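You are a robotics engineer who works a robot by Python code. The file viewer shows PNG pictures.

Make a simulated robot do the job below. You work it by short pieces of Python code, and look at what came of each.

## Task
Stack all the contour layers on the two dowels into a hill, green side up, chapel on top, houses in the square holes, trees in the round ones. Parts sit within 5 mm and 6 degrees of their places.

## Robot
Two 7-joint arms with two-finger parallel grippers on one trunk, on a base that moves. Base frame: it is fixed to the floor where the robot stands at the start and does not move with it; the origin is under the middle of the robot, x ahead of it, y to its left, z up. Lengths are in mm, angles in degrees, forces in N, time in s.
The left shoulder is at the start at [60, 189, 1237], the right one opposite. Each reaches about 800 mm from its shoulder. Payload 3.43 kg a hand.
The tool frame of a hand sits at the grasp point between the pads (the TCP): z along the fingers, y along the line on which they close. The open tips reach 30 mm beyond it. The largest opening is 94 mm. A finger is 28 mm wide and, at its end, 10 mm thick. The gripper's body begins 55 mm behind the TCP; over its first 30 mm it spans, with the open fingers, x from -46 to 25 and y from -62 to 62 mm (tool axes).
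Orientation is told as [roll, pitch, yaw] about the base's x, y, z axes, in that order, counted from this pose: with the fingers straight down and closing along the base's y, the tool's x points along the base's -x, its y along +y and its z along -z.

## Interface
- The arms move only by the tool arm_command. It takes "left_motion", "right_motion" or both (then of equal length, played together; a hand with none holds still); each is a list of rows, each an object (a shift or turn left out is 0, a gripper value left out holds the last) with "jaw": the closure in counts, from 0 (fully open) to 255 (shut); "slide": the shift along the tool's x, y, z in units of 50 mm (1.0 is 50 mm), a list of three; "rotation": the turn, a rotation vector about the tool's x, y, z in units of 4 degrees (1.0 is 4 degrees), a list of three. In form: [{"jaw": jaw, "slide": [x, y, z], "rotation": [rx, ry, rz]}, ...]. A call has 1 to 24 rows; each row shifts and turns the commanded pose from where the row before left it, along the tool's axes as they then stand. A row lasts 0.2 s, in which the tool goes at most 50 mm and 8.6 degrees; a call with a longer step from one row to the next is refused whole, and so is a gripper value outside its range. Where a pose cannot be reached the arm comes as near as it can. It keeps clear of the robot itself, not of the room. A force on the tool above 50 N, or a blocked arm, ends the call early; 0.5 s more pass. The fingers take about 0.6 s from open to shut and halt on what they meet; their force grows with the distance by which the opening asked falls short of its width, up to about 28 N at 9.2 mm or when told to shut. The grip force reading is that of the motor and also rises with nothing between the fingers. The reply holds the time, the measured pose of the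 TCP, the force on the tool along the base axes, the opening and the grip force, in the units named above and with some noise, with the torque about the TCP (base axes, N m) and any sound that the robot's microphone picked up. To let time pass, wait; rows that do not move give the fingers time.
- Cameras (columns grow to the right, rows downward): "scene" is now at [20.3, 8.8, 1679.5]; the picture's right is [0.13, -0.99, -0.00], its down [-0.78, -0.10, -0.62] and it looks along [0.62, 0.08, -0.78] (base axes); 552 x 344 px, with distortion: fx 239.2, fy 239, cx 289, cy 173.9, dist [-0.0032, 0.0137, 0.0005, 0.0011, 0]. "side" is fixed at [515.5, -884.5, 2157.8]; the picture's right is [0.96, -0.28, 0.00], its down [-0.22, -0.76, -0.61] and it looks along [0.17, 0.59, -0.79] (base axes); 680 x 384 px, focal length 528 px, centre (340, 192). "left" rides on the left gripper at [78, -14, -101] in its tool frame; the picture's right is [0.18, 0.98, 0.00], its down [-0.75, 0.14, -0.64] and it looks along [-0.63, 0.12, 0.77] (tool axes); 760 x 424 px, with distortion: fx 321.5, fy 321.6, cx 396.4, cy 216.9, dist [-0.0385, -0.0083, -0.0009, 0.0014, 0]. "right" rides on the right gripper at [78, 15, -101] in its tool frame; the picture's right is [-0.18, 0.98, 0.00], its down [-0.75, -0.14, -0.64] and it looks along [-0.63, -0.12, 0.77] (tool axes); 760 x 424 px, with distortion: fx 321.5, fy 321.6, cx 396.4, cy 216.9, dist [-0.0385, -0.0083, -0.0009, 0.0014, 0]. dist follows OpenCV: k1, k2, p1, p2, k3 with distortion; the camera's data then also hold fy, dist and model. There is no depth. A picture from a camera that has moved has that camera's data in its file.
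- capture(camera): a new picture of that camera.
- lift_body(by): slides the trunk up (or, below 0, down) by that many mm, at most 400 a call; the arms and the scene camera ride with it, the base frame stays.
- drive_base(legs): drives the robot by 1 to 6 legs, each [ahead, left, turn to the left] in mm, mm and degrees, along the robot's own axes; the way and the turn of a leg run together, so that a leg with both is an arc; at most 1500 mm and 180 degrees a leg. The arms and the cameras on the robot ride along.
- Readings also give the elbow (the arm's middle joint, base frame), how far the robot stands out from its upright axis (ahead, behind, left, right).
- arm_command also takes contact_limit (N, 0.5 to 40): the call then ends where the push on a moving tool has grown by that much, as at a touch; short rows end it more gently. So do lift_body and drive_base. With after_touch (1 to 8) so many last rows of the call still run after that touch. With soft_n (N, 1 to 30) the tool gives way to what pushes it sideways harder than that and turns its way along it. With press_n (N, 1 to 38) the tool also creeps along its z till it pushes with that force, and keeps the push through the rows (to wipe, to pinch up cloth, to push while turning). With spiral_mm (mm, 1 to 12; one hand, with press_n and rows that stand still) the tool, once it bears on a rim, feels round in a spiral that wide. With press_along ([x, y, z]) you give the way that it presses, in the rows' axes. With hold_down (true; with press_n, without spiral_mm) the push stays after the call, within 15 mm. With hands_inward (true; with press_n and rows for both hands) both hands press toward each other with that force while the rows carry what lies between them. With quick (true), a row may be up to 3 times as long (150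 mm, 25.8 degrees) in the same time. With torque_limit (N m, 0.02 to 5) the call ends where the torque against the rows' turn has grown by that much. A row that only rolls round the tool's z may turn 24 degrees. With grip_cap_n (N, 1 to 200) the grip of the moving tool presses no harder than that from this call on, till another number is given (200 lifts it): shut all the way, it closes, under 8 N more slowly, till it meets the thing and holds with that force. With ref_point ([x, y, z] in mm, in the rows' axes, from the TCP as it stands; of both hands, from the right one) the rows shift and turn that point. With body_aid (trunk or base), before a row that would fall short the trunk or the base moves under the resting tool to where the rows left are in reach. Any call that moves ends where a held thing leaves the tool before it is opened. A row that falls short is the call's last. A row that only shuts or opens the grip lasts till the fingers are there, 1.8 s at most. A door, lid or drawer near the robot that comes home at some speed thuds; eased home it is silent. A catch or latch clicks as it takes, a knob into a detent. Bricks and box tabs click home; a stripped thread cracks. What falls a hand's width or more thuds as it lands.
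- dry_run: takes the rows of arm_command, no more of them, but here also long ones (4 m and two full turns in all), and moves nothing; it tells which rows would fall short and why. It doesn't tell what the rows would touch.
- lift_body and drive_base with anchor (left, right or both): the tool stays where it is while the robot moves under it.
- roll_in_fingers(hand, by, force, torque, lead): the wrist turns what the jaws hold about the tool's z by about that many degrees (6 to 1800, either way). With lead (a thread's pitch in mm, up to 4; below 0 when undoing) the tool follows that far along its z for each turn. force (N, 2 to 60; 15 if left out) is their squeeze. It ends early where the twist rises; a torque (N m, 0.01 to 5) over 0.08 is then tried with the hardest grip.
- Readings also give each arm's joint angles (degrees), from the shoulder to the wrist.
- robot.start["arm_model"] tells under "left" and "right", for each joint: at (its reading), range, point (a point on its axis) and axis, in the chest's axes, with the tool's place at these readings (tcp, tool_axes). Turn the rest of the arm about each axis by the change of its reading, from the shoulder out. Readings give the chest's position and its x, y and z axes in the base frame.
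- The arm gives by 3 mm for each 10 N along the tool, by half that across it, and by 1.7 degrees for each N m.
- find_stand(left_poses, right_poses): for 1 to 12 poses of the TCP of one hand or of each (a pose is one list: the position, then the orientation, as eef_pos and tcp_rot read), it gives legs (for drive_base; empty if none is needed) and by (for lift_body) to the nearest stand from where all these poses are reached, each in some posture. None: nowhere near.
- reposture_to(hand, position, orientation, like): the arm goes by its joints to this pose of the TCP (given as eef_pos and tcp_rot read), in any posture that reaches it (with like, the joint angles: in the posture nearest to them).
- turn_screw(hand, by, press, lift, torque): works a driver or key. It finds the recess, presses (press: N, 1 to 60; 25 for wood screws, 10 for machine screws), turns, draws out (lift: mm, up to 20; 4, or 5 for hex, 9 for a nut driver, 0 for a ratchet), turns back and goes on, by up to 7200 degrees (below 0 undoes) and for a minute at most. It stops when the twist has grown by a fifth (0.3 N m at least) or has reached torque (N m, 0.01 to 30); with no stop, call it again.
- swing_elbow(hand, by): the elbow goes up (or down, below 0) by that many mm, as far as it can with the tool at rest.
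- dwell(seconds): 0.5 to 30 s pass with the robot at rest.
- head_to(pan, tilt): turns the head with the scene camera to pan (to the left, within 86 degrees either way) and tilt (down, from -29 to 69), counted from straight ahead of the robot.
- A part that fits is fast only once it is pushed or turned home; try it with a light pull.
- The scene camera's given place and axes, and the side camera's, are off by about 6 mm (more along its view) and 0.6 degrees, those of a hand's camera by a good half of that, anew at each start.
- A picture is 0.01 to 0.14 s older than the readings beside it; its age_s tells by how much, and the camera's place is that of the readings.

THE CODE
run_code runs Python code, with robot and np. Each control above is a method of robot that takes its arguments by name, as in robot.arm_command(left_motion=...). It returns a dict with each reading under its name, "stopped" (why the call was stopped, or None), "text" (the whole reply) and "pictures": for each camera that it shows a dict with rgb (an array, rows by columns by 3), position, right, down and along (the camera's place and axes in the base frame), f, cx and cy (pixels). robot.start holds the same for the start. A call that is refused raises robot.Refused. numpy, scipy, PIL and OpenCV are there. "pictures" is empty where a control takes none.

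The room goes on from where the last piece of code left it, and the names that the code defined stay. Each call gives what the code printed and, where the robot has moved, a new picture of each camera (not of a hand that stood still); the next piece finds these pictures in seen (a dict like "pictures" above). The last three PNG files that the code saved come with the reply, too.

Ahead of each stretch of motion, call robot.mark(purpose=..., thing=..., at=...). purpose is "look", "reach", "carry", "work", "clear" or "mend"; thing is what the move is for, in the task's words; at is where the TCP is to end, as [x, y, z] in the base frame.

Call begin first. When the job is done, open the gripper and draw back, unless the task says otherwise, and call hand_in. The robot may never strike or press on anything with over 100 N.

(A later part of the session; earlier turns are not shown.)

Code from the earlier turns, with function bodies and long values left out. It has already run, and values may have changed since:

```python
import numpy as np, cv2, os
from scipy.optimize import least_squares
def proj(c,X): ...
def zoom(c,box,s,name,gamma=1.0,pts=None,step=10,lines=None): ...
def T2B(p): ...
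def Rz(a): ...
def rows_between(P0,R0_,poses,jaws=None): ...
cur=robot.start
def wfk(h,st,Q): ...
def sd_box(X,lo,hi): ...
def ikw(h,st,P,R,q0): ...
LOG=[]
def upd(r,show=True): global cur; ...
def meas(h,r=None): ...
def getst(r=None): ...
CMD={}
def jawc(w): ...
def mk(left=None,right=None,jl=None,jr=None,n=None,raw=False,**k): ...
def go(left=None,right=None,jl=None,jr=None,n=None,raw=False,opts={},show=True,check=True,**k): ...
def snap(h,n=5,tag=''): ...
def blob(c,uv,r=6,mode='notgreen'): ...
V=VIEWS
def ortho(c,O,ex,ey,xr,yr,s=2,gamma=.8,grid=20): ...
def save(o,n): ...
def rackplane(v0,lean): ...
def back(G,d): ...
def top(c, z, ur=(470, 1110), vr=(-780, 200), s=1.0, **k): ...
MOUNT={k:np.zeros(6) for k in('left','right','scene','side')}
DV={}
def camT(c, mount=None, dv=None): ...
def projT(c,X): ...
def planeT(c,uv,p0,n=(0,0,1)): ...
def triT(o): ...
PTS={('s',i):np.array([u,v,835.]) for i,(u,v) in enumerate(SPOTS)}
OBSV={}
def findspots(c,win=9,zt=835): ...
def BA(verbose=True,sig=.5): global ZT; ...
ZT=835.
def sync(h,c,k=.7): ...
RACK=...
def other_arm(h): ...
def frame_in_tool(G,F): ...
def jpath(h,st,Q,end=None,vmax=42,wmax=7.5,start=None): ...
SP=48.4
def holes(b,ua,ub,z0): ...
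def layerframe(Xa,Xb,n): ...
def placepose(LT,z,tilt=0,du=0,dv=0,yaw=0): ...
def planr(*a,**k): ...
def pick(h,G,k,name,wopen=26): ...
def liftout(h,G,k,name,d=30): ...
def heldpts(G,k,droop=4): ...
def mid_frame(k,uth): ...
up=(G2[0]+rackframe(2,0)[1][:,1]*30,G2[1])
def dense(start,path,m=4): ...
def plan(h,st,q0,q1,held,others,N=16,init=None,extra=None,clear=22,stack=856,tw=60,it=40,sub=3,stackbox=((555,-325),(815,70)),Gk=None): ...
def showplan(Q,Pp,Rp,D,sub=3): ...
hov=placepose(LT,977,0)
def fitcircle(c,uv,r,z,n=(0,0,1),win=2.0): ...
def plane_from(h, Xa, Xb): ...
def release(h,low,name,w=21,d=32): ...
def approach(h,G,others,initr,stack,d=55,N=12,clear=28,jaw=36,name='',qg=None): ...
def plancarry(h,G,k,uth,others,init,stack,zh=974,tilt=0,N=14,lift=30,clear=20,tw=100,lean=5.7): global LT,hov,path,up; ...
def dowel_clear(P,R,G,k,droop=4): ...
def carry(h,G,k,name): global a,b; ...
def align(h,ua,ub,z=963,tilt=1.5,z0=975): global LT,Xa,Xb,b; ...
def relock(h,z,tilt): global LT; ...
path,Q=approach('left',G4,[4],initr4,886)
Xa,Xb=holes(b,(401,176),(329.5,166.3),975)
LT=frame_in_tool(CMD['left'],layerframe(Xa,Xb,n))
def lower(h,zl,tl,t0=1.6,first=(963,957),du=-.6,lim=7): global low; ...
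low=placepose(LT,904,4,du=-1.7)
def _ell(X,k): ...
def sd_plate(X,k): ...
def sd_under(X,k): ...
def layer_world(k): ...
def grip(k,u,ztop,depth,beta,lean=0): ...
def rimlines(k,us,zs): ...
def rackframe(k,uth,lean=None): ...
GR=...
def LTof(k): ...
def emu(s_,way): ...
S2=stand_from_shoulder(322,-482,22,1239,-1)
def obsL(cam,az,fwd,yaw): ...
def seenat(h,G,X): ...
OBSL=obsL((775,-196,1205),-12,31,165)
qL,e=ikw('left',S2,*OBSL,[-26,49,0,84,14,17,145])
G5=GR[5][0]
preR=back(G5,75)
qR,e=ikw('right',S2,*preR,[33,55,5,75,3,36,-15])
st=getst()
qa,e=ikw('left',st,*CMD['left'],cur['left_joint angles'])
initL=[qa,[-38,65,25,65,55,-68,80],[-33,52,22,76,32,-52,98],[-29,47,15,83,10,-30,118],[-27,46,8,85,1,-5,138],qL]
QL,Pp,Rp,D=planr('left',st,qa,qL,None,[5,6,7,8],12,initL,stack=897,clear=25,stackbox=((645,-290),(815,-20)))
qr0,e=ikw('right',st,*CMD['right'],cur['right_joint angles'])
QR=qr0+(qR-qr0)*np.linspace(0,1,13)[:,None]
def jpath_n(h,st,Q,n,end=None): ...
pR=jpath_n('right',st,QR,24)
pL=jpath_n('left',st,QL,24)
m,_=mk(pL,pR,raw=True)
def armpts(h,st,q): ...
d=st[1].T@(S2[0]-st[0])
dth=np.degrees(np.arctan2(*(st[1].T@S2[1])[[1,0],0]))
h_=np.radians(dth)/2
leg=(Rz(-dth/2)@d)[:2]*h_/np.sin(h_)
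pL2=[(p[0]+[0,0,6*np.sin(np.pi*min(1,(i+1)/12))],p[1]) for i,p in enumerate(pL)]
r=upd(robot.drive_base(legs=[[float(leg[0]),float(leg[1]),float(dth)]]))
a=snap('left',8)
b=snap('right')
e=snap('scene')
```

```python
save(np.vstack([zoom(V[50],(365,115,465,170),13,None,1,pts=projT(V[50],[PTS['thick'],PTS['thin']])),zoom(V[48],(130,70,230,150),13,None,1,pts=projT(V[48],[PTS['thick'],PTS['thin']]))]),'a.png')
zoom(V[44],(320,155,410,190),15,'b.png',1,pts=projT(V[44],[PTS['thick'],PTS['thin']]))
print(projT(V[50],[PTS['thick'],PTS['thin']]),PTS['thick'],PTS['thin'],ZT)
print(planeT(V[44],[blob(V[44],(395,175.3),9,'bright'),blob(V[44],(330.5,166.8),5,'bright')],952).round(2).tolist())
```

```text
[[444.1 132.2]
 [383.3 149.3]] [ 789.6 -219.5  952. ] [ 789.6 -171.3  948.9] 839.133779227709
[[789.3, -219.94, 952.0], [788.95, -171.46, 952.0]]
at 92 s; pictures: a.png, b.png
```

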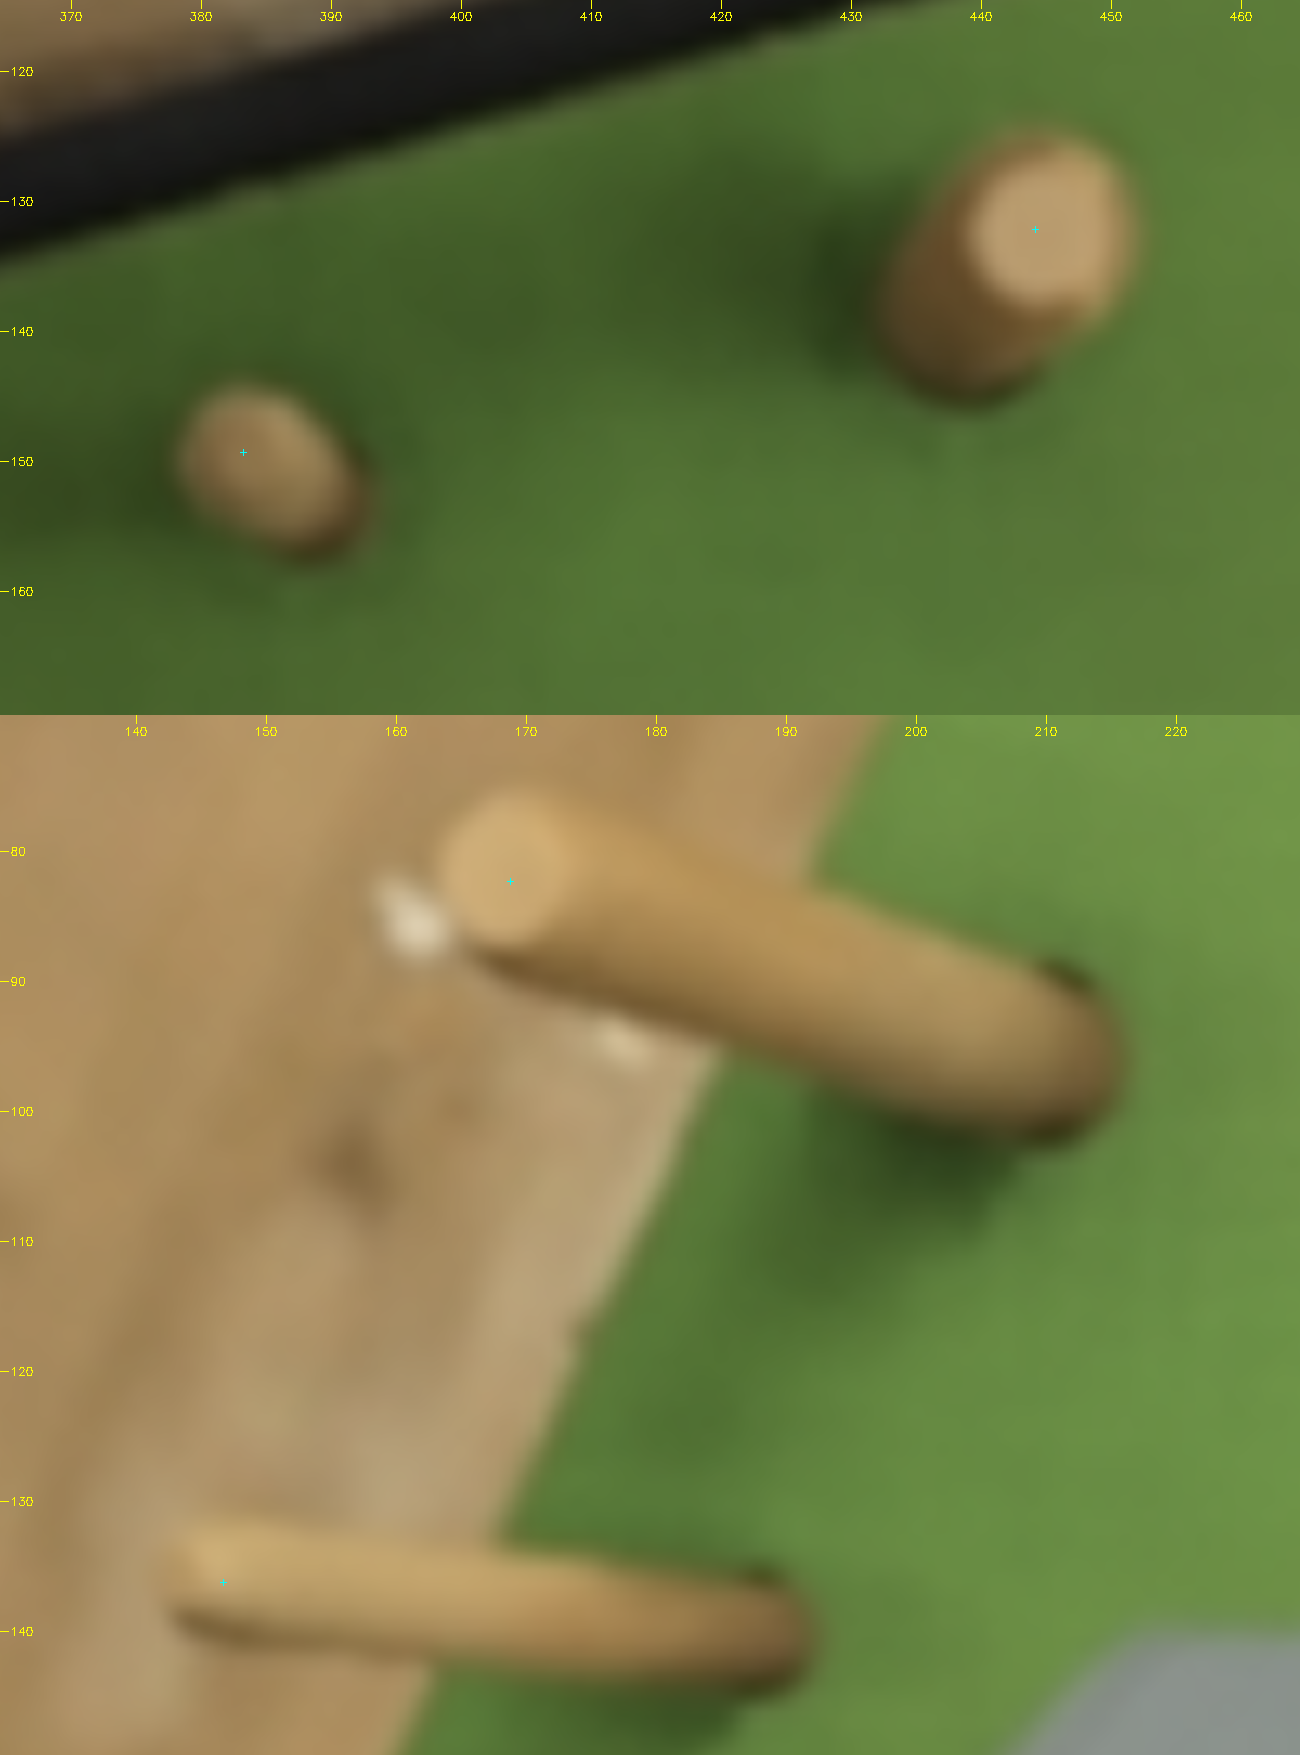

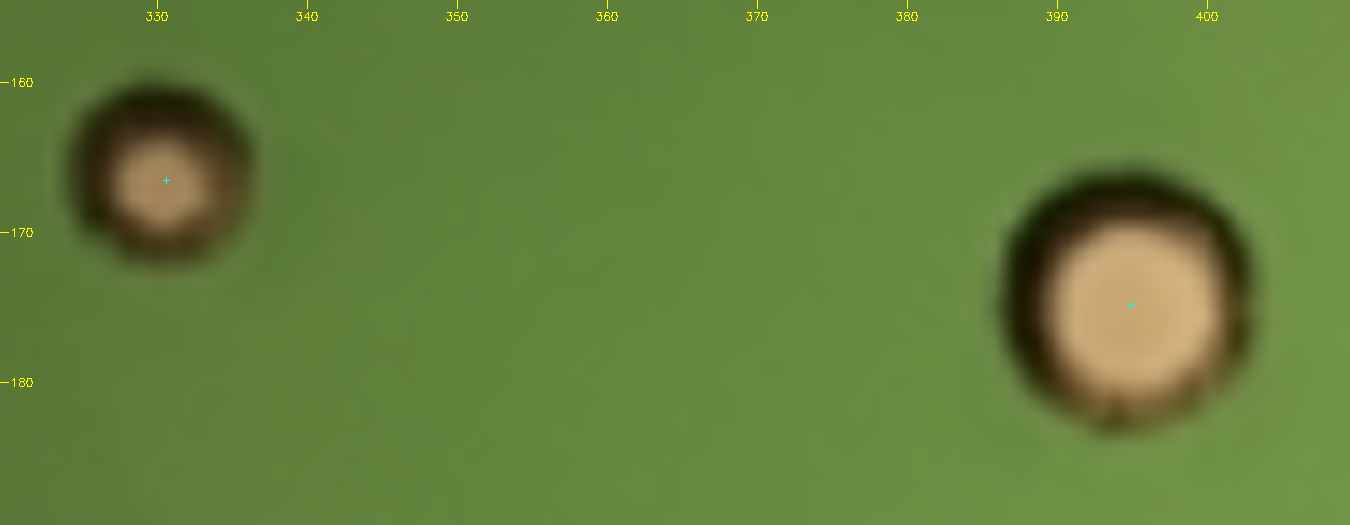

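```python
for i,uv in((50,(444.2,132.5)),(48,(168.3,81.5)),(44,(395,175.3))): OBSV[(i,'thick')]=np.array(uv)
for i,uv in((44,(330.3,166.9)),): OBSV[(i,'thin')]=np.array(uv)
del OBSV[(7,'thin')];OBSV[(48,'thin')]=np.array((145.8,134.8))
BA(False);print(PTS['thick'],PTS['thin'],ZT,PTS['bBR'],MOUNT['left'],MOUNT['right'])
DOW=np.array([planeT(V[44],OBSV[(44,k)],952)[0][:2] for k in('thick','thin')]);print(DOW.round(2).tolist());DYAW=.6/.7*.8
print(planeT(V[50],(444.2,132.5),952))
def fixview(c,extra=()):
    n=findspots(c);ks=[k for k in OBSV if k[0]==c['id']];X=np.array([PTS[k[1]] for k in ks]+[e[0] for e in extra]).reshape(-1,3);U=np.array([OBSV[k] for k in ks]+[e[1] for e in extra]).reshape(-1,2)
    if len(X)<2: return 0
    def f(d):
        e=(proj(camT(c,None,d),T2B(X))-U)/.3;n2=(e**2).sum(1,keepdims=True)+1e-9;return np.r_[(e*np.sqrt(4*np.log1p(n2/4)/n2)).ravel(),d/np.r_[[.6]*3,[.09]*3]]
    DV[c['id']]=least_squares(f,np.zeros(6)).x;return len(X)
def carry(h,G,k,name):
    global a,b
    r=liftout(h,G,k,name);robot.mark(purpose='carry',thing=name,at=list(T2B(hov[0])))
    r=go(raw=True,**{h:path});o='right' if h=='left' else 'left'
    a=snap(h);b=snap(o,8);print(a['id'],b['id'],fixview(b))
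    uv=projT(b,[*DOW.mean(0),975])[0];zoom(b,(uv[0]-85,uv[1]-50,uv[0]+85,uv[1]+50),9,'a.png',.8)
G5=grip(5,847,979,21,8)
r=pick('right',G5,5,'fifth contour layer')
init5=[[33,55,5,75,3,36,-15],[24,46,5,88,2,28,10],[14,40,8,98,0,15,36],[5,38,12,103,0,-5,58],[-5,42,18,104,12,-32,68],[-19,50,24,96,32,-56,73],[-36,60,30,80,56,-73,76],[-48,62,38,66,75,-84,78]]
Q,ok=plancarry('right',G5,5,895,[6,7,8],init5,897,lean=0,zh=971);print(ok)
```

```text
[ 789.4 -219.6  952.5] [ 789.1 -171.7  950.6] 839.131666129258 [ 826.7 -331.7  856.9] [-3.1  4.3  1.6  0.2 -0.1 -0.3] [ 3.7  0.2  0.3 -0.  -0.2  0.1]
[[789.25, -219.7], [788.93, -171.5]]
[[ 789.3 -219.5  952. ]]
t 94.2 stopped: None
  left [ 762.6 -177.5 1078.9] [ -8.7  30.  151.1] F [-0.5 -0.5  0.3] T [0.01, -0.0, -0.01] w 94.0 0.0 q [-25.5, 40.6, 17.8, 74.1, 14.7, 16.9, 144.0]
  right [ 847.4 -583.2  986. ] [ 0.2 -7.8 -0.1] F [0.6 1.4 0.6] T [0.2, 0.01, 0.1] w 9.6 28.2 q [34.1, 61.2, 0.6, 73.7, 3.2, 36.8, -14.6]
  > right joints allow a turn about the tool's z of: [180.0, -150.0]
  chest [295.8, -237.2, 1239.3]
   right rows 8 meas-cmd [ 1.6 -0.2 -1.9] [0.2, 0.2, -0.07]
0.004090462160973767 0.02011284020111017
[ 34.  58.  -0.  76.   3.  39. -14.] [ 846. -583. 1018.] [ 14.  -0. -99.] [ -0. 100.   0.] 18 3
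[26. 41.  3. 90.  2. 29. 15.] [ 834. -511. 1086.] [ 28.  -1. -96.] [34. 94.  9.] 19 1
[17. 34. 10. 99.  0. 10. 43.] [ 831. -431. 1087.] [ 46.   4. -89.] [55. 77. 32.] 22 5
[  8.  38.  19. 101.   0. -22.  65.] [ 833. -353. 1035.] [ 67.  16. -72.] [53. 57. 63.] 20 5
[ -1.  52.  27.  92.   5. -55.  77.] [ 829. -277.  979.] [ 85.  28. -45.] [35. 34. 87.] 20 9
[-15.  67.  30.  75.  23. -75.  84.] [ 813. -196.  960.] [ 96.  26. -13.] [11.  8. 99.] 19 5
[-31.  70.  33.  65.  48. -84.  84.] [ 756. -151.  972.] [100.   9.   3.] [ -3.  -4. 100.] 16 5
[-44.  64.  41.  66.  74. -88.  82.] [ 668. -172.  971.] [ 99. -13.  -0.] [ -0.   0. 100.] 16 10
cost 1106
17 s
21 10.1 every row is in reach
True
at 94 s; pictures: scene, right, side
```

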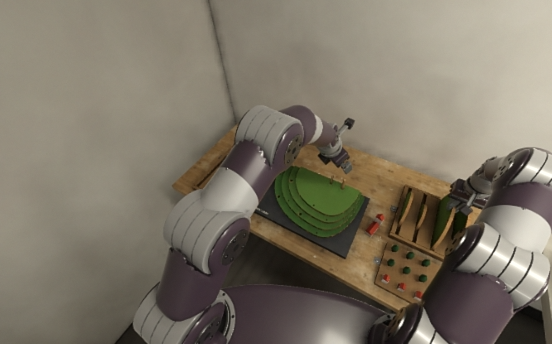

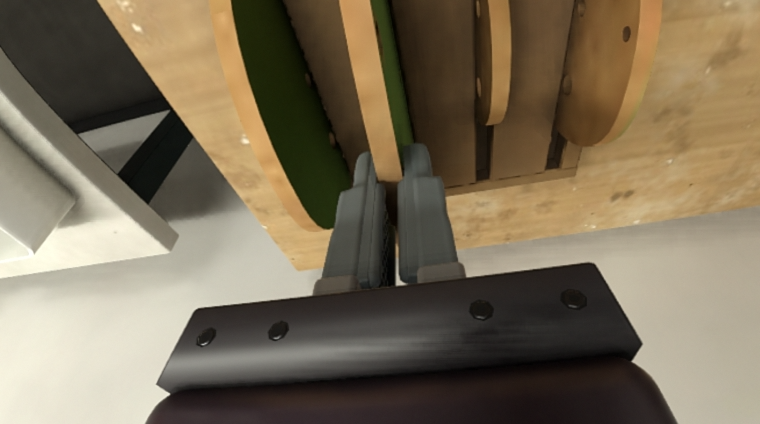

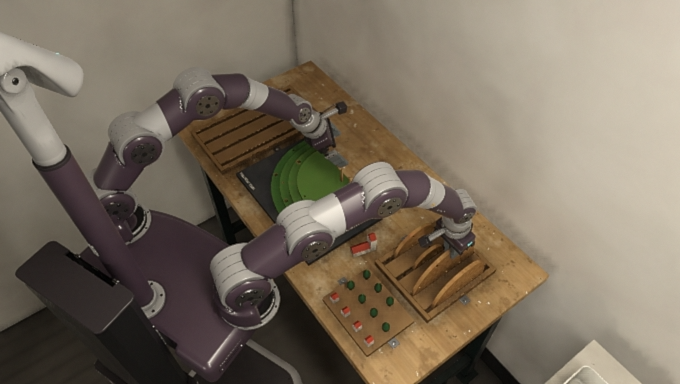

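```python
def grip_sd(Y,w=40):
    return np.minimum.reduce([sd_box(Y,(-16,-w/2-15,-55),(16,w/2+15,30)),sd_box(Y,(-46,-51,-135),(27,51,-55)),sd_box(Y,(0,-35,-150),(100,35,-95)),sd_box(Y,(-45,-45,-240),(45,45,-135))])
_dc=dowel_clear
def dowel_clear(P,R,G,k,droop=4):
    pts=np.array([[*DOW[0],951],[*DOW[1],951],[*DOW[0],925],[*DOW[1],925]]);Y=np.einsum('nji,nkj->nki',R,pts[None]-P[:,None])
    return np.minimum(_dc(P,R,G,k,droop),grip_sd(Y,10).min(1))
chapel_sd=lambda X: sd_box(X,(672,-412,840),(768,-362,905))
def plancarry(h,G,k,uth,others,init,stack,zh=971,tilt=0,N=14,lift=30,clear=20,tw=60,lean=0,sb=((640,-300),(815,-20))):
    global LT,hov,up,path
    p,R=rackframe(k,uth,lean);LT=frame_in_tool(G,(p+R[:,0]*SP/2-[0,0,.5],R));LT[0][1]=0
    up=(G[0]+rackframe(k,0)[1][:,1]*lift,G[1]);hov=placepose(LT,zh,tilt);st=getst();oa=other_arm('right' if h=='left' else 'left')
    qa,e=ikw(h,st,*up,cur[h+'_joint angles']);qb,e2=ikw(h,st,*hov,init[-1]);print(e,e2)
    Q,Pp,Rp,D=planr(h,st,qa,qb,heldpts(G,k,1.5),others,N,init,extra=[oa,chapel_sd],stack=stack,clear=clear,Gk=(G,k,1.5),tw=tw,stackbox=sb)
    path=jpath(h,st,Q,hov,start=up);P_,R_=dense(up,path);dc=dowel_clear(P_,R_,G,k,1.5).min()
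    d=robot.dry_run(**{h+'_motion':rows_between(*CMD[h],[up]+path)})['text'];print(len(path),round(dc,1),d)
    return Q,(dc>7 and D.min()>8 and 'every' in d)
init5=[[34,58,0,76,3,39,-14],[28,38,5,92,2,30,10],[19,26,10,104,0,15,36],[10,22,16,110,0,-5,58],[0,26,24,108,10,-32,70],[-14,36,32,100,30,-58,76],[-30,50,38,84,54,-76,80],[-44,64,41,66,74,-88,82]]
P_,R_,_=wfk('right',getst(),init5);print(P_.round(0).tolist())
Q,ok=plancarry('right',G5,5,895,[6,7,8],init5,897);print(ok)
```

```text
[[842.0, -580.0, 1011.0], [819.0, -525.0, 1092.0], [798.0, -452.0, 1119.0], [791.0, -377.0, 1115.0], [802.0, -303.0, 1098.0], [787.0, -245.0, 1062.0], [741.0, -201.0, 1016.0], [672.0, -173.0, 974.0]]
0.004090462160973767 0.029433796399454287
[ 34.  58.  -0.  76.   3.  39. -14.] [ 846. -583. 1018.] [ 14.  -0. -99.] [ -0. 100.   0.] 18 3
[29. 41.  6. 91.  1. 27. 11.] [ 820. -536. 1066.] [ 25.  -2. -97.] [31. 95.  6.] 20 2
[ 23.  29.  12. 103.  -0.  12.  35.] [ 797. -482. 1089.] [ 40.  -1. -92.] [53. 81. 23.] 20 1
[ 16.  23.  20. 111.   1. -11.  55.] [ 783. -427. 1081.] [ 59.   6. -81.] [61. 63. 49.] 27 5
[  5.  24.  31. 113.  12. -38.  67.] [ 770. -370. 1060.] [ 76.   9. -64.] [56. 41. 72.] 20 11
[-11.  32.  39. 107.  31. -62.  76.] [ 746. -309. 1031.] [ 89.   4. -45.] [42. 24. 87.] 20 11
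[-30.  46.  43.  90.  54. -77.  82.] [ 712. -243. 1000.] [ 97.  -4. -22.] [22. 13. 97.] 20 11
[-44.  64.  41.  66.  74. -88.  82.] [ 668. -172.  971.] [ 99. -13.   0.] [ -0.   0. 100.] 18 11
cost 630
23 s
19 12.1 every row is in reach
True
at 94 s; pictures: scene, side
```

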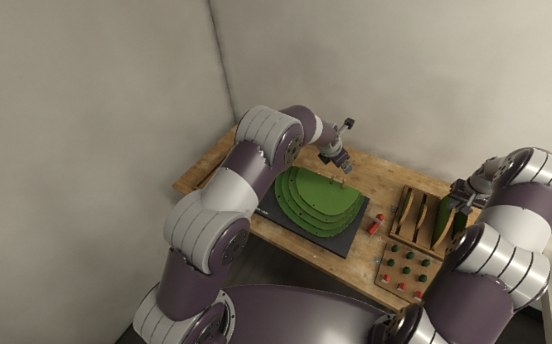

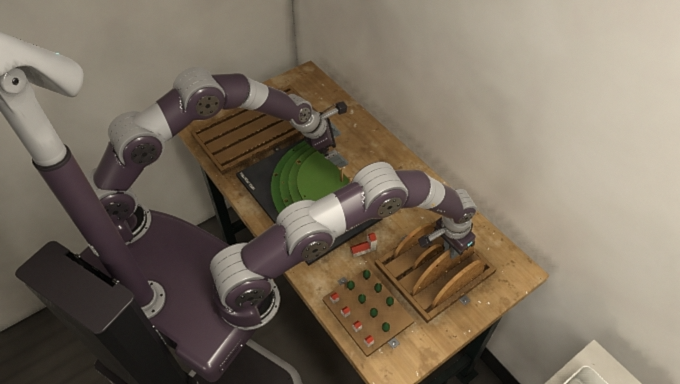

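```python
QC5=Q.copy();carry('right',G5,5,'fifth contour layer')
```

```text
t 95.4 stopped: None
  left [ 762.8 -177.7 1078.9] [ -8.7  30.  151.1] F [ 0.   1.2 -0.4] T [-0.01, -0.02, 0.01] w 94.0 0.1 q [-25.4, 40.6, 17.8, 74.1, 14.8, 16.9, 143.9]
  right [ 848.8 -583.7 1016.6] [ 0.1 -7.8 -0.2] F [-0.1  0.5 -0.9] T [0.01, 0.02, 0.01] w 9.5 27.9 q [34.0, 57.8, -0.1, 75.0, 2.5, 39.5, -13.8]
  > right joints allow a turn about the tool's z of: [180.0, -150.0]
  chest [295.9, -237.4, 1239.2]
   right rows 4 meas-cmd [ 3.  -0.7 -1.3] [0.1, 0.2, -0.19]
t 100.3 stopped: None
  left [ 762.6 -177.2 1079.4] [ -8.8  30.1 151.1] F [ 0.2 -0.2  0.6] T [0.0, 0.0, 0.03] w 94.0 0.0 q [-25.5, 41.9, 14.7, 76.1, 14.7, 16.8, 144.0]
  right [ 670.3 -171.   970.2] [ 89.9   0.  -97.5] F [-0.2  0.2 -1.4] T [-0.02, 0.02, 0.0] w 9.5 28.0 q [-44.1, 68.1, 31.1, 74.6, 73.6, -88.3, 84.2]
  > right joints allow a turn about the tool's z of: [90.0, -260.0]
  chest [293.9, -237.3, 1237.5]
   right rows 19 meas-cmd [ 1.8  0.6 -0.8] [0.01, 0.1, 0.02]
53 54 10
at 100 s; pictures: scene, right, side, a.png
```

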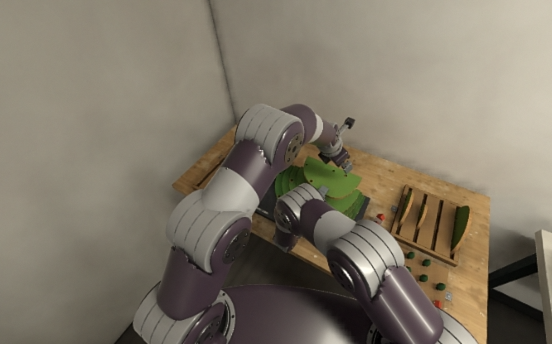

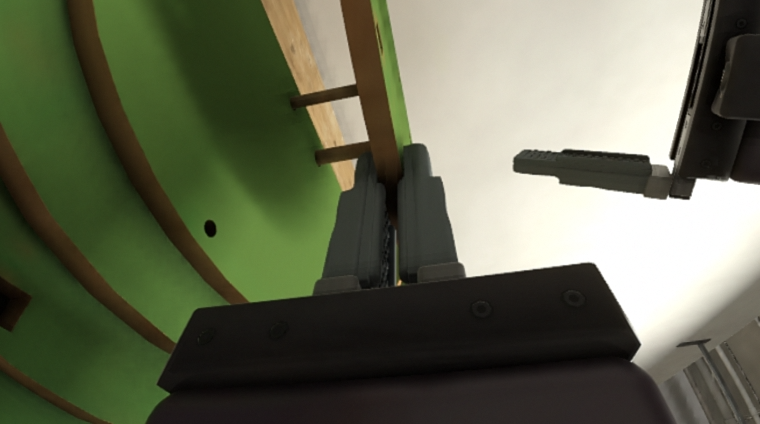

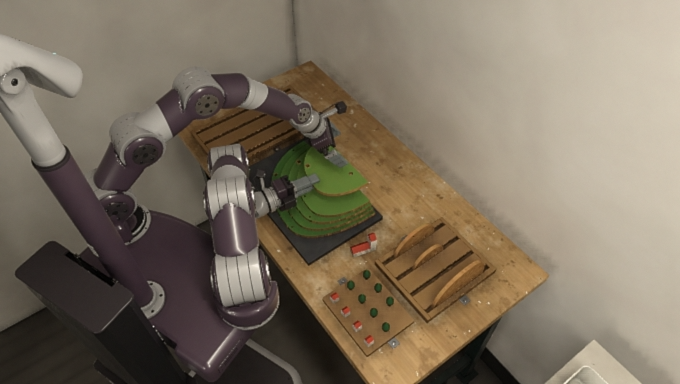

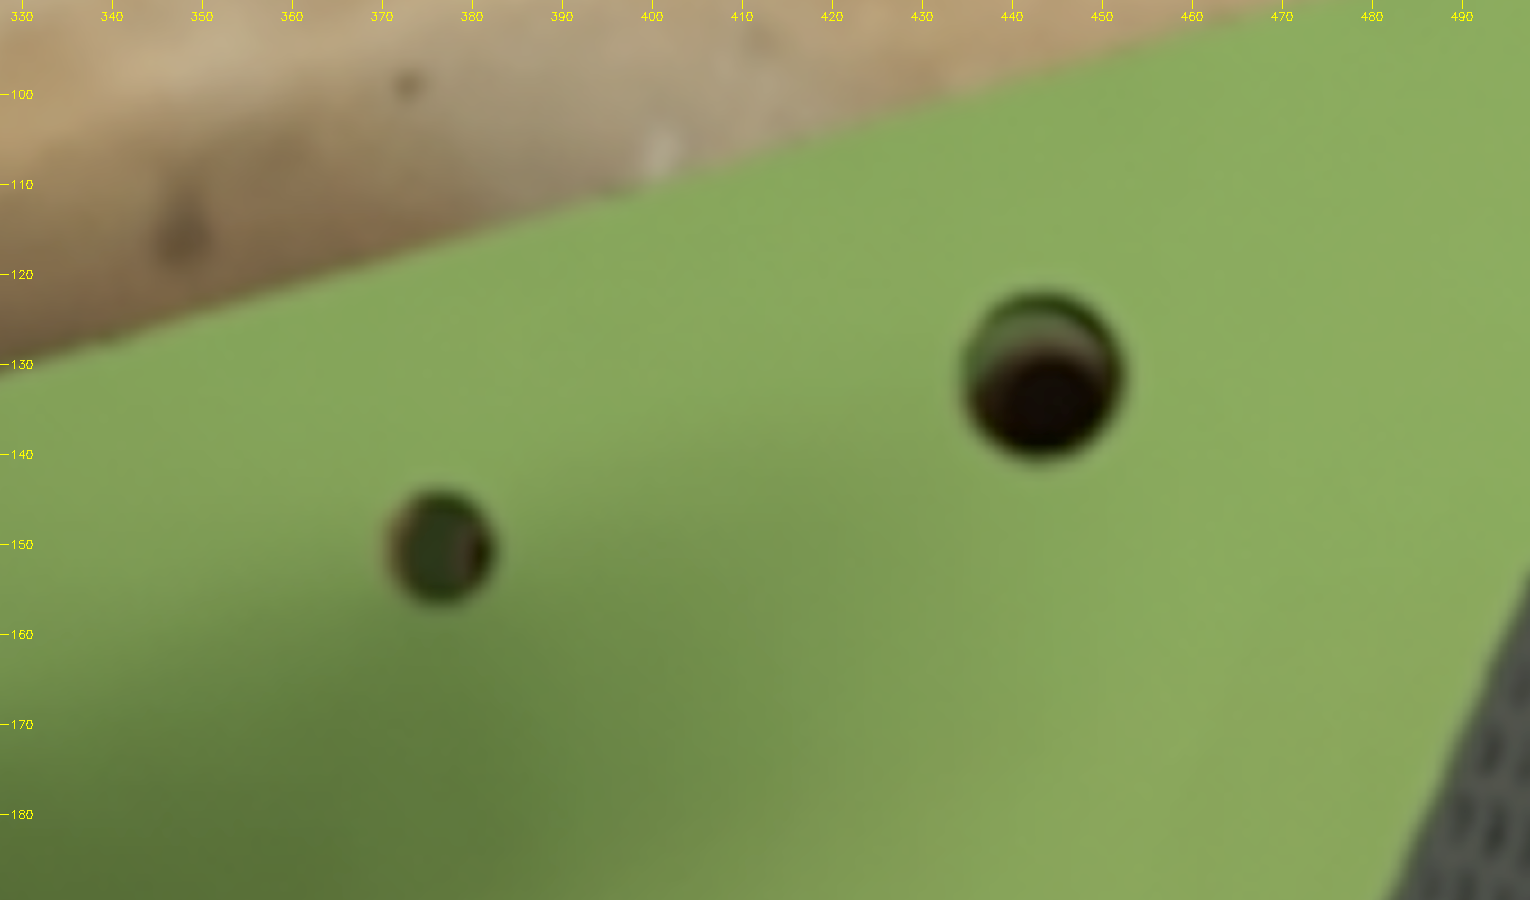

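```python
SP=48.25
def measure_layer(h,ua,ub,z0=975):
    global LT,Xa,Xb
    Xa,Xb=holes(b,ua,ub,z0);P,R=meas(h);zz=(P+R[:,2]*np.linalg.norm(((Xa+Xb)/2-P)[:2]))[2]+5;print('z by tool',round(zz,1))
    n=plane_from(h,Xa,Xb);n[1]=0;print('n',(n*100).round(1));LT=frame_in_tool(CMD[h],layerframe(Xa,Xb,n))
measure_layer('right',(443.4,131.3),(376.4,150.3))
r=lower('right',919,4,first=(963,958),du=-.3)
```

```text
holes [789.79, -216.85, 973.47] [789.36, -168.6, 973.47] dia 12.52 8.62 fit 0.1 0.04
z by tool 975.0
n [  1.6   0.  100. ]
[ 668.1 -174.4  928. ]
t 102.4 stopped: None
  left [ 762.7 -177.  1079.4] [ -8.8  30.1 151.1] F [ 0.3 -0.2  0.3] T [0.03, -0.01, -0.03] w 94.0 0.0 q [-25.5, 41.9, 14.7, 76.1, 14.8, 16.8, 143.9]
  right [ 670.9 -173.4  927.2] [ 87.1  -0.3 -97.6] F [ 0.1 -0.5 -0.9] T [0.03, 0.04, 0.01] w 9.5 28.3 q [-43.9, 74.8, 30.2, 69.1, 73.8, -85.4, 84.1]
  > right joints allow a turn about the tool's z of: [90.0, -260.0]
  chest [293.9, -237.3, 1237.5]
   right rows 5 meas-cmd [ 2.8  1.  -0.8] [0.12, -0.14, -0.06]
at 102 s; pictures: scene, right, side
```

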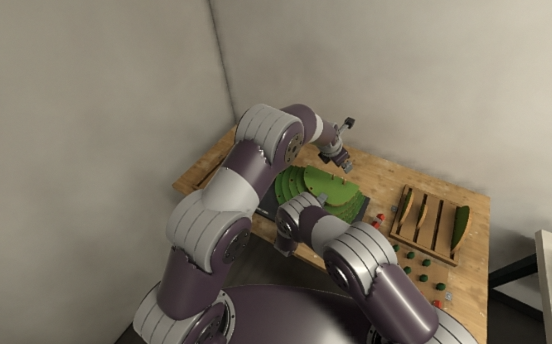

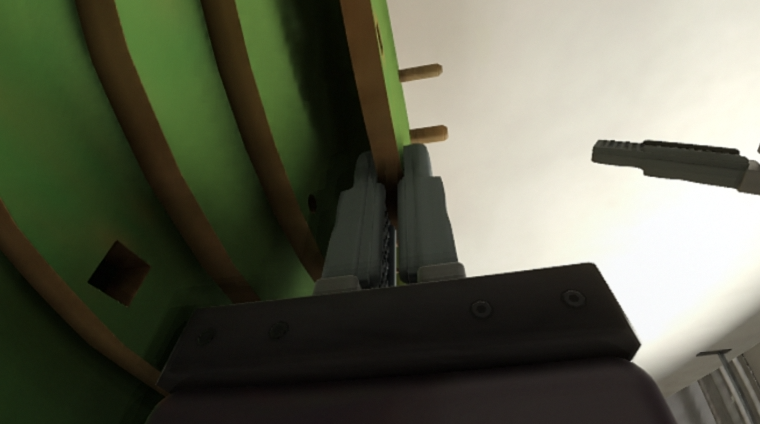

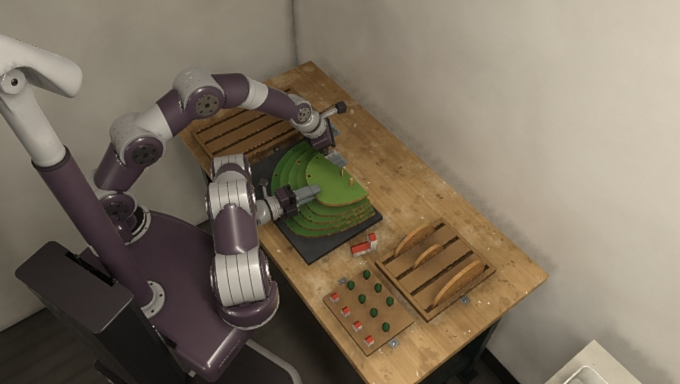

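```python
r=release('right',low,'fifth contour layer',25,33)
a=snap('right');b=snap('left',6);print(a['id'],b['id'],fixview(b))
zoom(a,(0,0,560,330),2.6,'a.png',.55,step=20,lines=[projT(a,[[*DOW[i],z] for z in(907,952)]) for i in(0,1)])
save(np.hstack([ortho(camT(V[i]),*rackplane(-639,0),(735,950),(835,990),3.4) for i in (51,)]+[top(camT(b),907,(660,840),(-320,-20),155*3.4/180)[:527]]),'b.png')
```

```text
t 103.8 stopped: None
  left [ 762.2 -176.8 1079.7] [ -8.8  30.1 151.1] F [-0.7  0.8 -0.3] T [0.02, 0.02, 0.0] w 94.0 0.1 q [-25.5, 42.0, 14.6, 76.0, 14.7, 16.9, 144.0]
  right [ 638.  -170.1  927.7] [ 87.   -0.5 -97.5] F [ 0.5  0.1 -1. ] T [-0.04, -0.02, -0.02] w 25.7 0.0 q [-48.9, 73.6, 31.5, 70.6, 78.7, -86.1, 85.5]
  > right joints allow a turn about the tool's z of: [90.0, -260.0]
  chest [293.5, -236.4, 1236.5]
   right rows 4 meas-cmd [ 2.6 -0.1 -2. ] [-0.07, -0.02, 0.04]
55 56 10
at 104 s; pictures: scene, right, side, a.png, b.png
```

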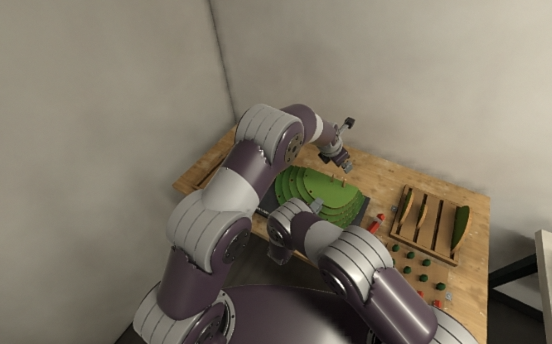

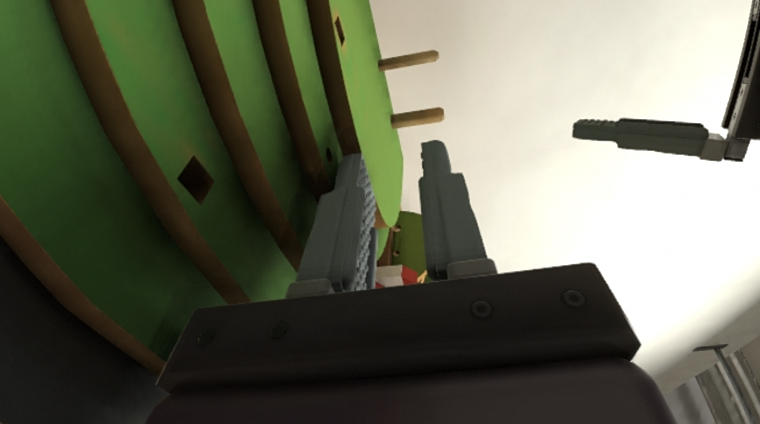

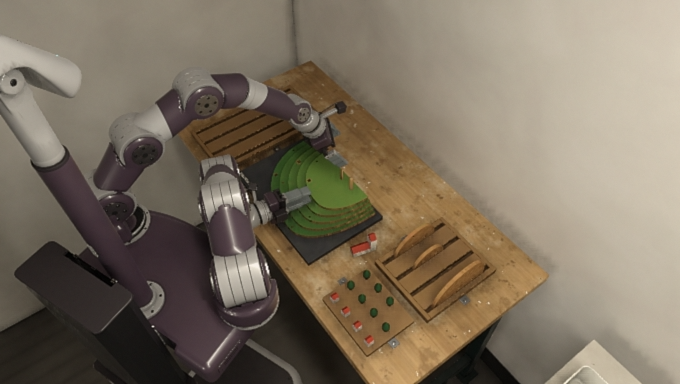

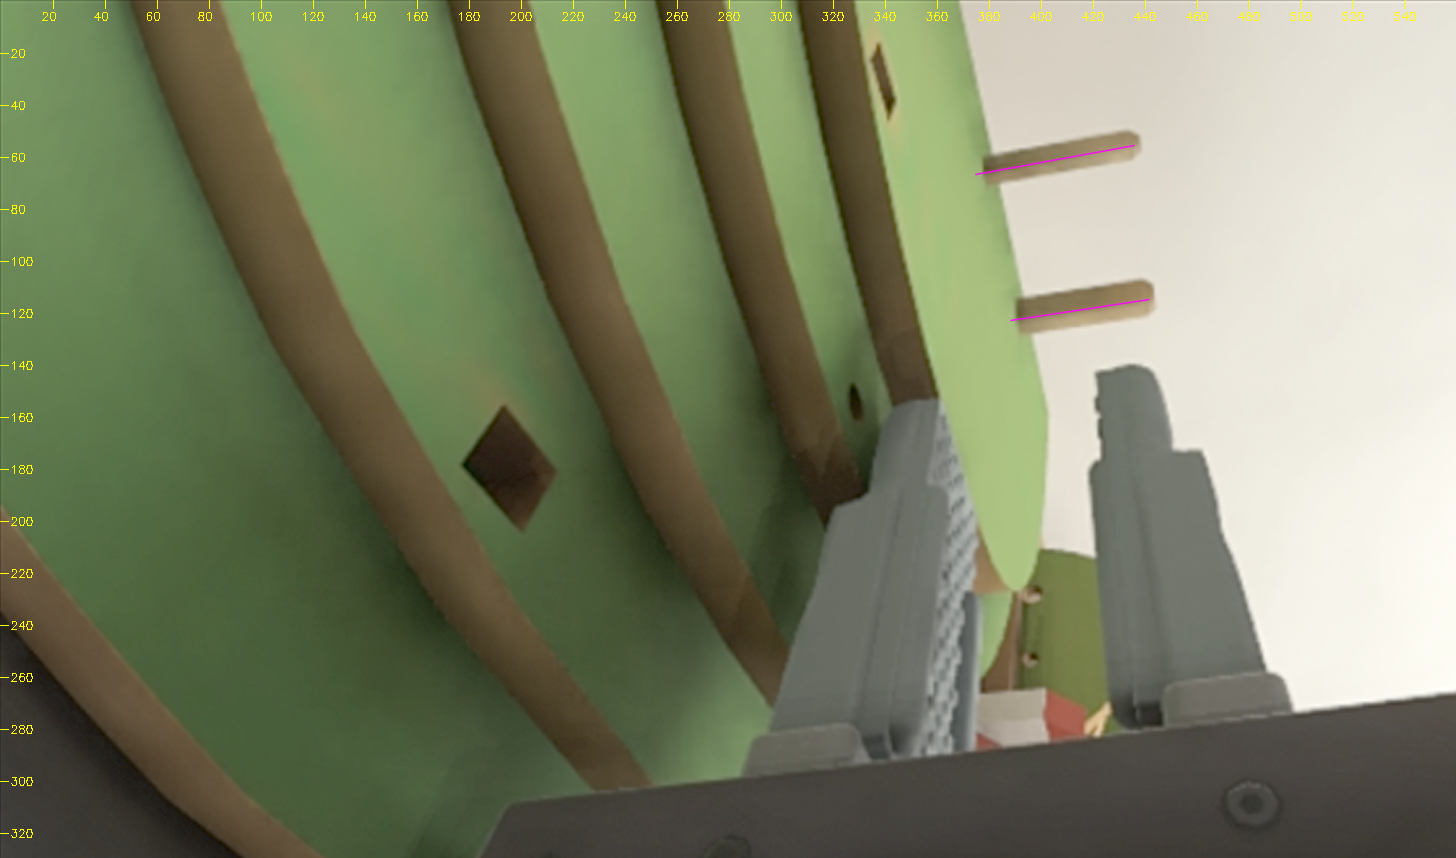

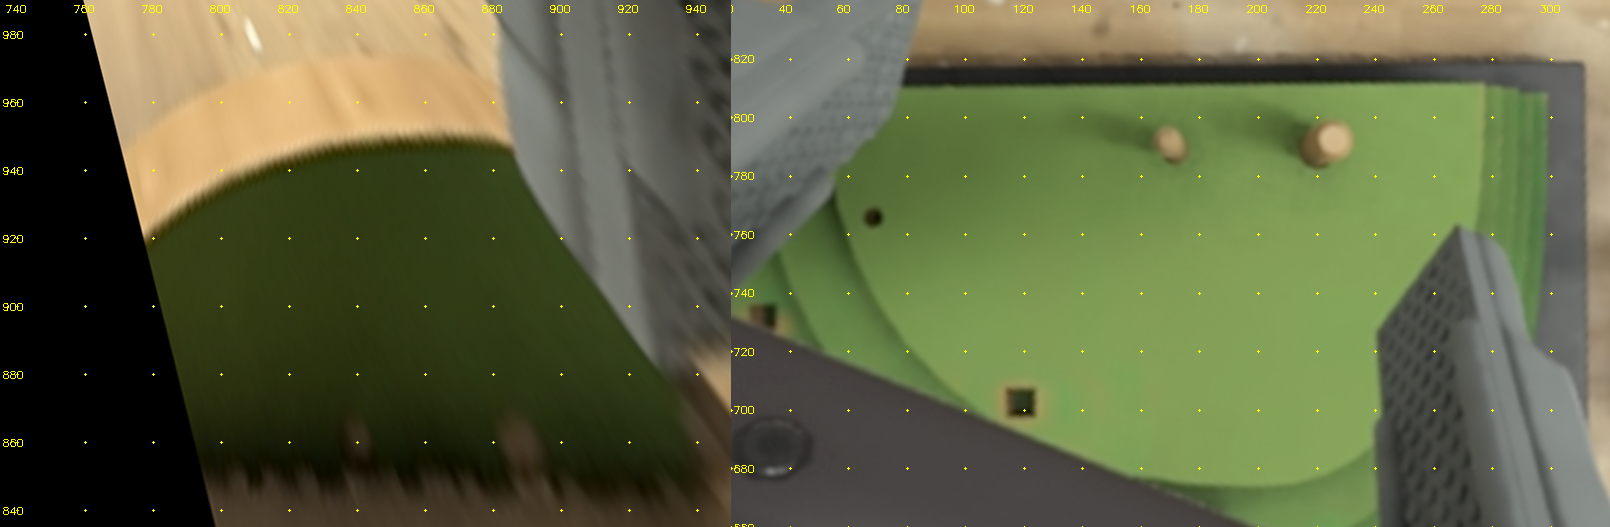

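```python
RACK[6]=(748,860,933,-642,955,-1);G6=grip(6,846,954,21,9)
def approach(h,G,others,initr,stack,d=50,N=12,clear=25,sb=((665,-290),(815,-40))):
    st=getst();oa=other_arm('right' if h=='left' else 'left')
    qa,e=ikw(h,st,*CMD[h],cur[h+'_joint angles']);qb,e2=ikw(h,st,*back(G,d),initr[-1]);print(e,e2)
    Q,Pp,Rp,D=planr(h,st,qa,qb,None,others,N,initr,extra=[oa,chapel_sd],stack=stack,clear=clear,stackbox=sb)
    path=jpath(h,st,Q,back(G,d));P_,R_=dense(CMD[h],path)
    pts=np.array([[*DOW[0],951],[*DOW[1],951]]);dc=grip_sd(np.einsum('nji,nkj->nki',R_,pts[None]-P_[:,None])).min()
    t=robot.dry_run(**{h+'_motion':rows_between(*CMD[h],path+[G])})['text'];print(len(path),round(dc),t,[p[0].round(0).tolist() for p in path[:4]])
    return path,('every' in t and dc>15 and D[4:].min()>12)
initr6=[[-49,73,31,70,78,-86,85],[-35,50,40,86,58,-76,80],[-15,35,38,102,32,-58,72],[3,28,28,110,10,-33,60],[17,30,17,106,0,-5,40],[30,42,8,92,2,18,8],[41,58,3,72,6,38,-25]]
path,ok=approach('right',G6,[6,7,8],initr6,907);print(ok)
def goto_rack(G,k,name,us,zs):
    global a
    robot.mark(purpose='reach',thing=name,at=list(T2B(G[0])))
    r=go(right=path,jr=[None]*3+[jawc(36)]+[None]*(len(path)-4),raw=True)
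    a=snap('right');print(a['id'],fixview(a));sync('right',a)
    zoom(a,(260,0,540,280),4,'a.png',.7,step=20,lines=[projT(a,X) for X in rimlines(k,us,zs)])
if ok: goto_rack(G6,6,'sixth contour layer',[790,810,830,850,870,890,910],[935,946,952,955,954,949,932])
```

```text
0.005635127630023807 0.18754047185532868
[-49.  73.  32.  71.  79. -86.  85.] [ 635. -170.  930.] [ 99. -13.  -5.] [  5.   0. 100.] 21 5
[-34.  59.  35.  89.  57. -75.  77.] [ 690. -229.  942.] [ 96.  -4. -29.] [29. 27. 92.] 24 5
[-14.  47.  35. 101.  34. -61.  62.] [ 734. -297.  953.] [ 85.   1. -52.] [45. 51. 74.] 25 5
[  5.  41.  29. 105.  14. -41.  45.] [ 770. -375.  963.] [ 70.   4. -71.] [47. 72. 51.] 40 10
[ 20.  41.  22. 101.   1. -15.  27.] [ 799. -462.  976.] [ 53.   1. -85.] [38. 89. 24.] 25 1
[31. 47. 12. 89.  0. 12.  4.] [ 822. -552.  992.] [ 33.  -5. -94.] [23. 97.  3.] 50 2
[ 41.  58.   3.  72.   5.  40. -22.] [ 837. -642. 1012.] [ 16.  -0. -99.] [  0. 100.  -0.] 26 0
cost 654
3 s
18 40 every row is in reach [[647.0, -181.0, 932.0], [665.0, -200.0, 936.0], [682.0, -220.0, 940.0], [699.0, -241.0, 944.0]]
True
t 108.6 stopped: None
  left [ 762.5 -177.7 1079.7] [ -8.8  30.  151.1] F [-0.6  0.1 -0.5] T [-0.01, 0.0, -0.03] w 94.0 0.1 q [-25.4, 40.3, 19.0, 73.2, 14.9, 16.9, 143.8]
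  right [ 839.2 -642.8 1010. ] [ 0.2 -9.   0. ] F [ 0.7 -0.1 -0.2] T [0.02, 0.03, 0.0] w 36.0 0.1 q [40.8, 58.9, 1.1, 72.7, 4.8, 38.9, -22.4]
  > right joints allow a turn about the tool's z of: [190.0, -150.0]
  chest [295.3, -237.8, 1240.5]
   right rows 18 meas-cmd [ 2.4 -0.8 -2.3] [0.2, -0.0, 0.03]
57 4
at 109 s; pictures: scene, right, side, a.png
```

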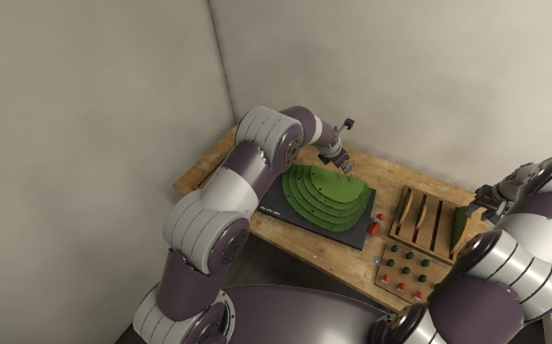

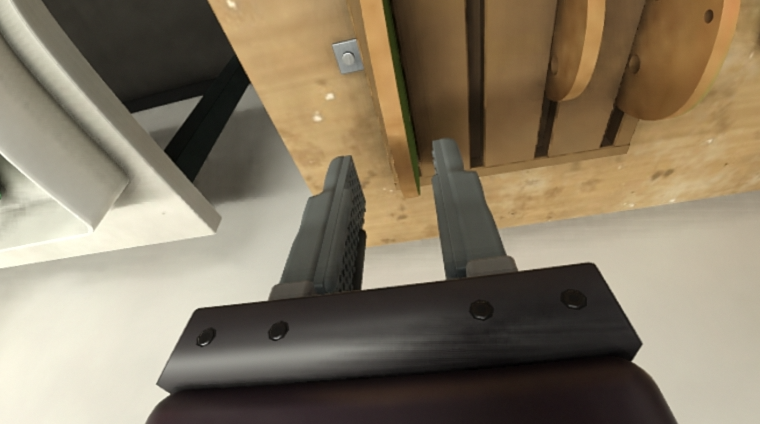

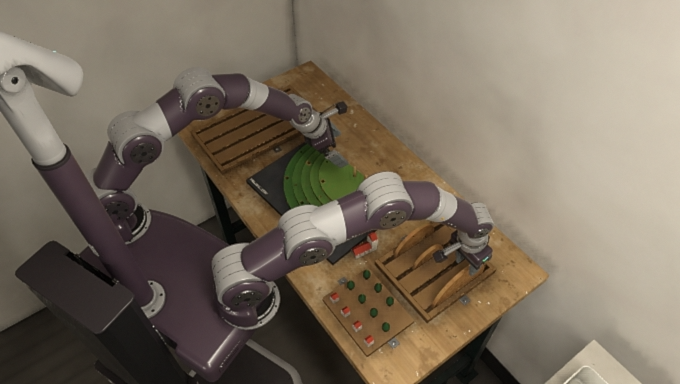

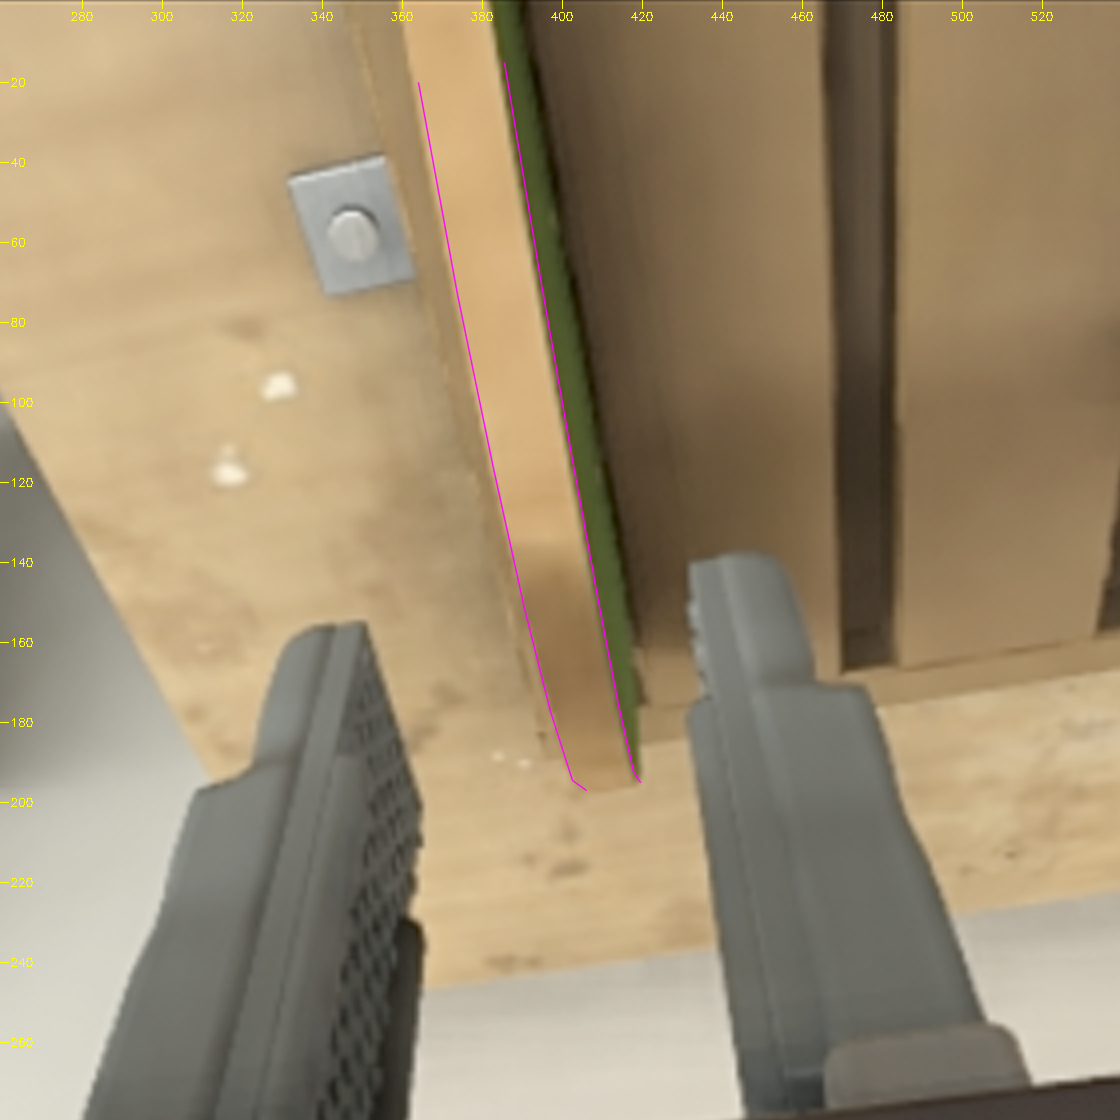

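```python
b=snap('left',8);s=snap('side');e=snap('scene');print(b['id'],s['id'],e['id'],fixview(b),fixview(s))
print(LOG[-1]['text'])
zoom(b,(0,0,760,424),2,'a.png',.8,step=20)
save(np.vstack([top(camT(V[i]),857,(500,900),(-480,140),2.2,grid=20) for i in(b['id'],s['id'])]),'b.png')
zoom(e,(240,140,440,290),7,'c.png',.8)
```

```text
58 59 60 7 11
time: 108.6
left_eef_pos: [777.1, 95.2, 1079.7]
left_tcp_rot: [-8.8, 30.0, 171.2]
left_force: [-0.6, -0.1, -0.5]
left_wrist_torque: [-0.01, 0.0, -0.03]
left_grip_width: 94.0
left_finger_force: 0.1
left_joint angles: [-25.4, 40.3, 19.0, 73.2, 14.9, 16.9, 143.8]
left_elbow: [453.7, 18.9, 1412.8]
right_eef_pos: [1009.0, -315.3, 1010.0]
right_tcp_rot: [0.2, -9.0, 20.1]
right_force: [0.7, 0.1, -0.2]
right_wrist_torque: [0.01, 0.04, 0.0]
right_grip_width: 36.0
right_finger_force: 0.1
right_joint angles: [40.8, 58.9, 1.1, 72.7, 4.8, 38.9, -22.4]
right_elbow: [755.1, -335.4, 1371.3]
right joints allow a turn about the tool's z of: [190.0, -150.0]
trunk travel left (down, up): [-812.0, 178.0]
robot x, y, heading: [295.7, -236.6, 42.1]
stands out: [646.0, 256.0, 274.0, 588.0]
chest position: [295.3, -237.8, 1240.5]
chest axes: [[0.7422, 0.6702, -0.0022], [-0.6702, 0.7422, 0.0016], [0.0027, 0.0002, 1.0]]
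head pan, tilt: [7.6, 51.5]
at 109 s; pictures: a.png, b.png, c.png
```

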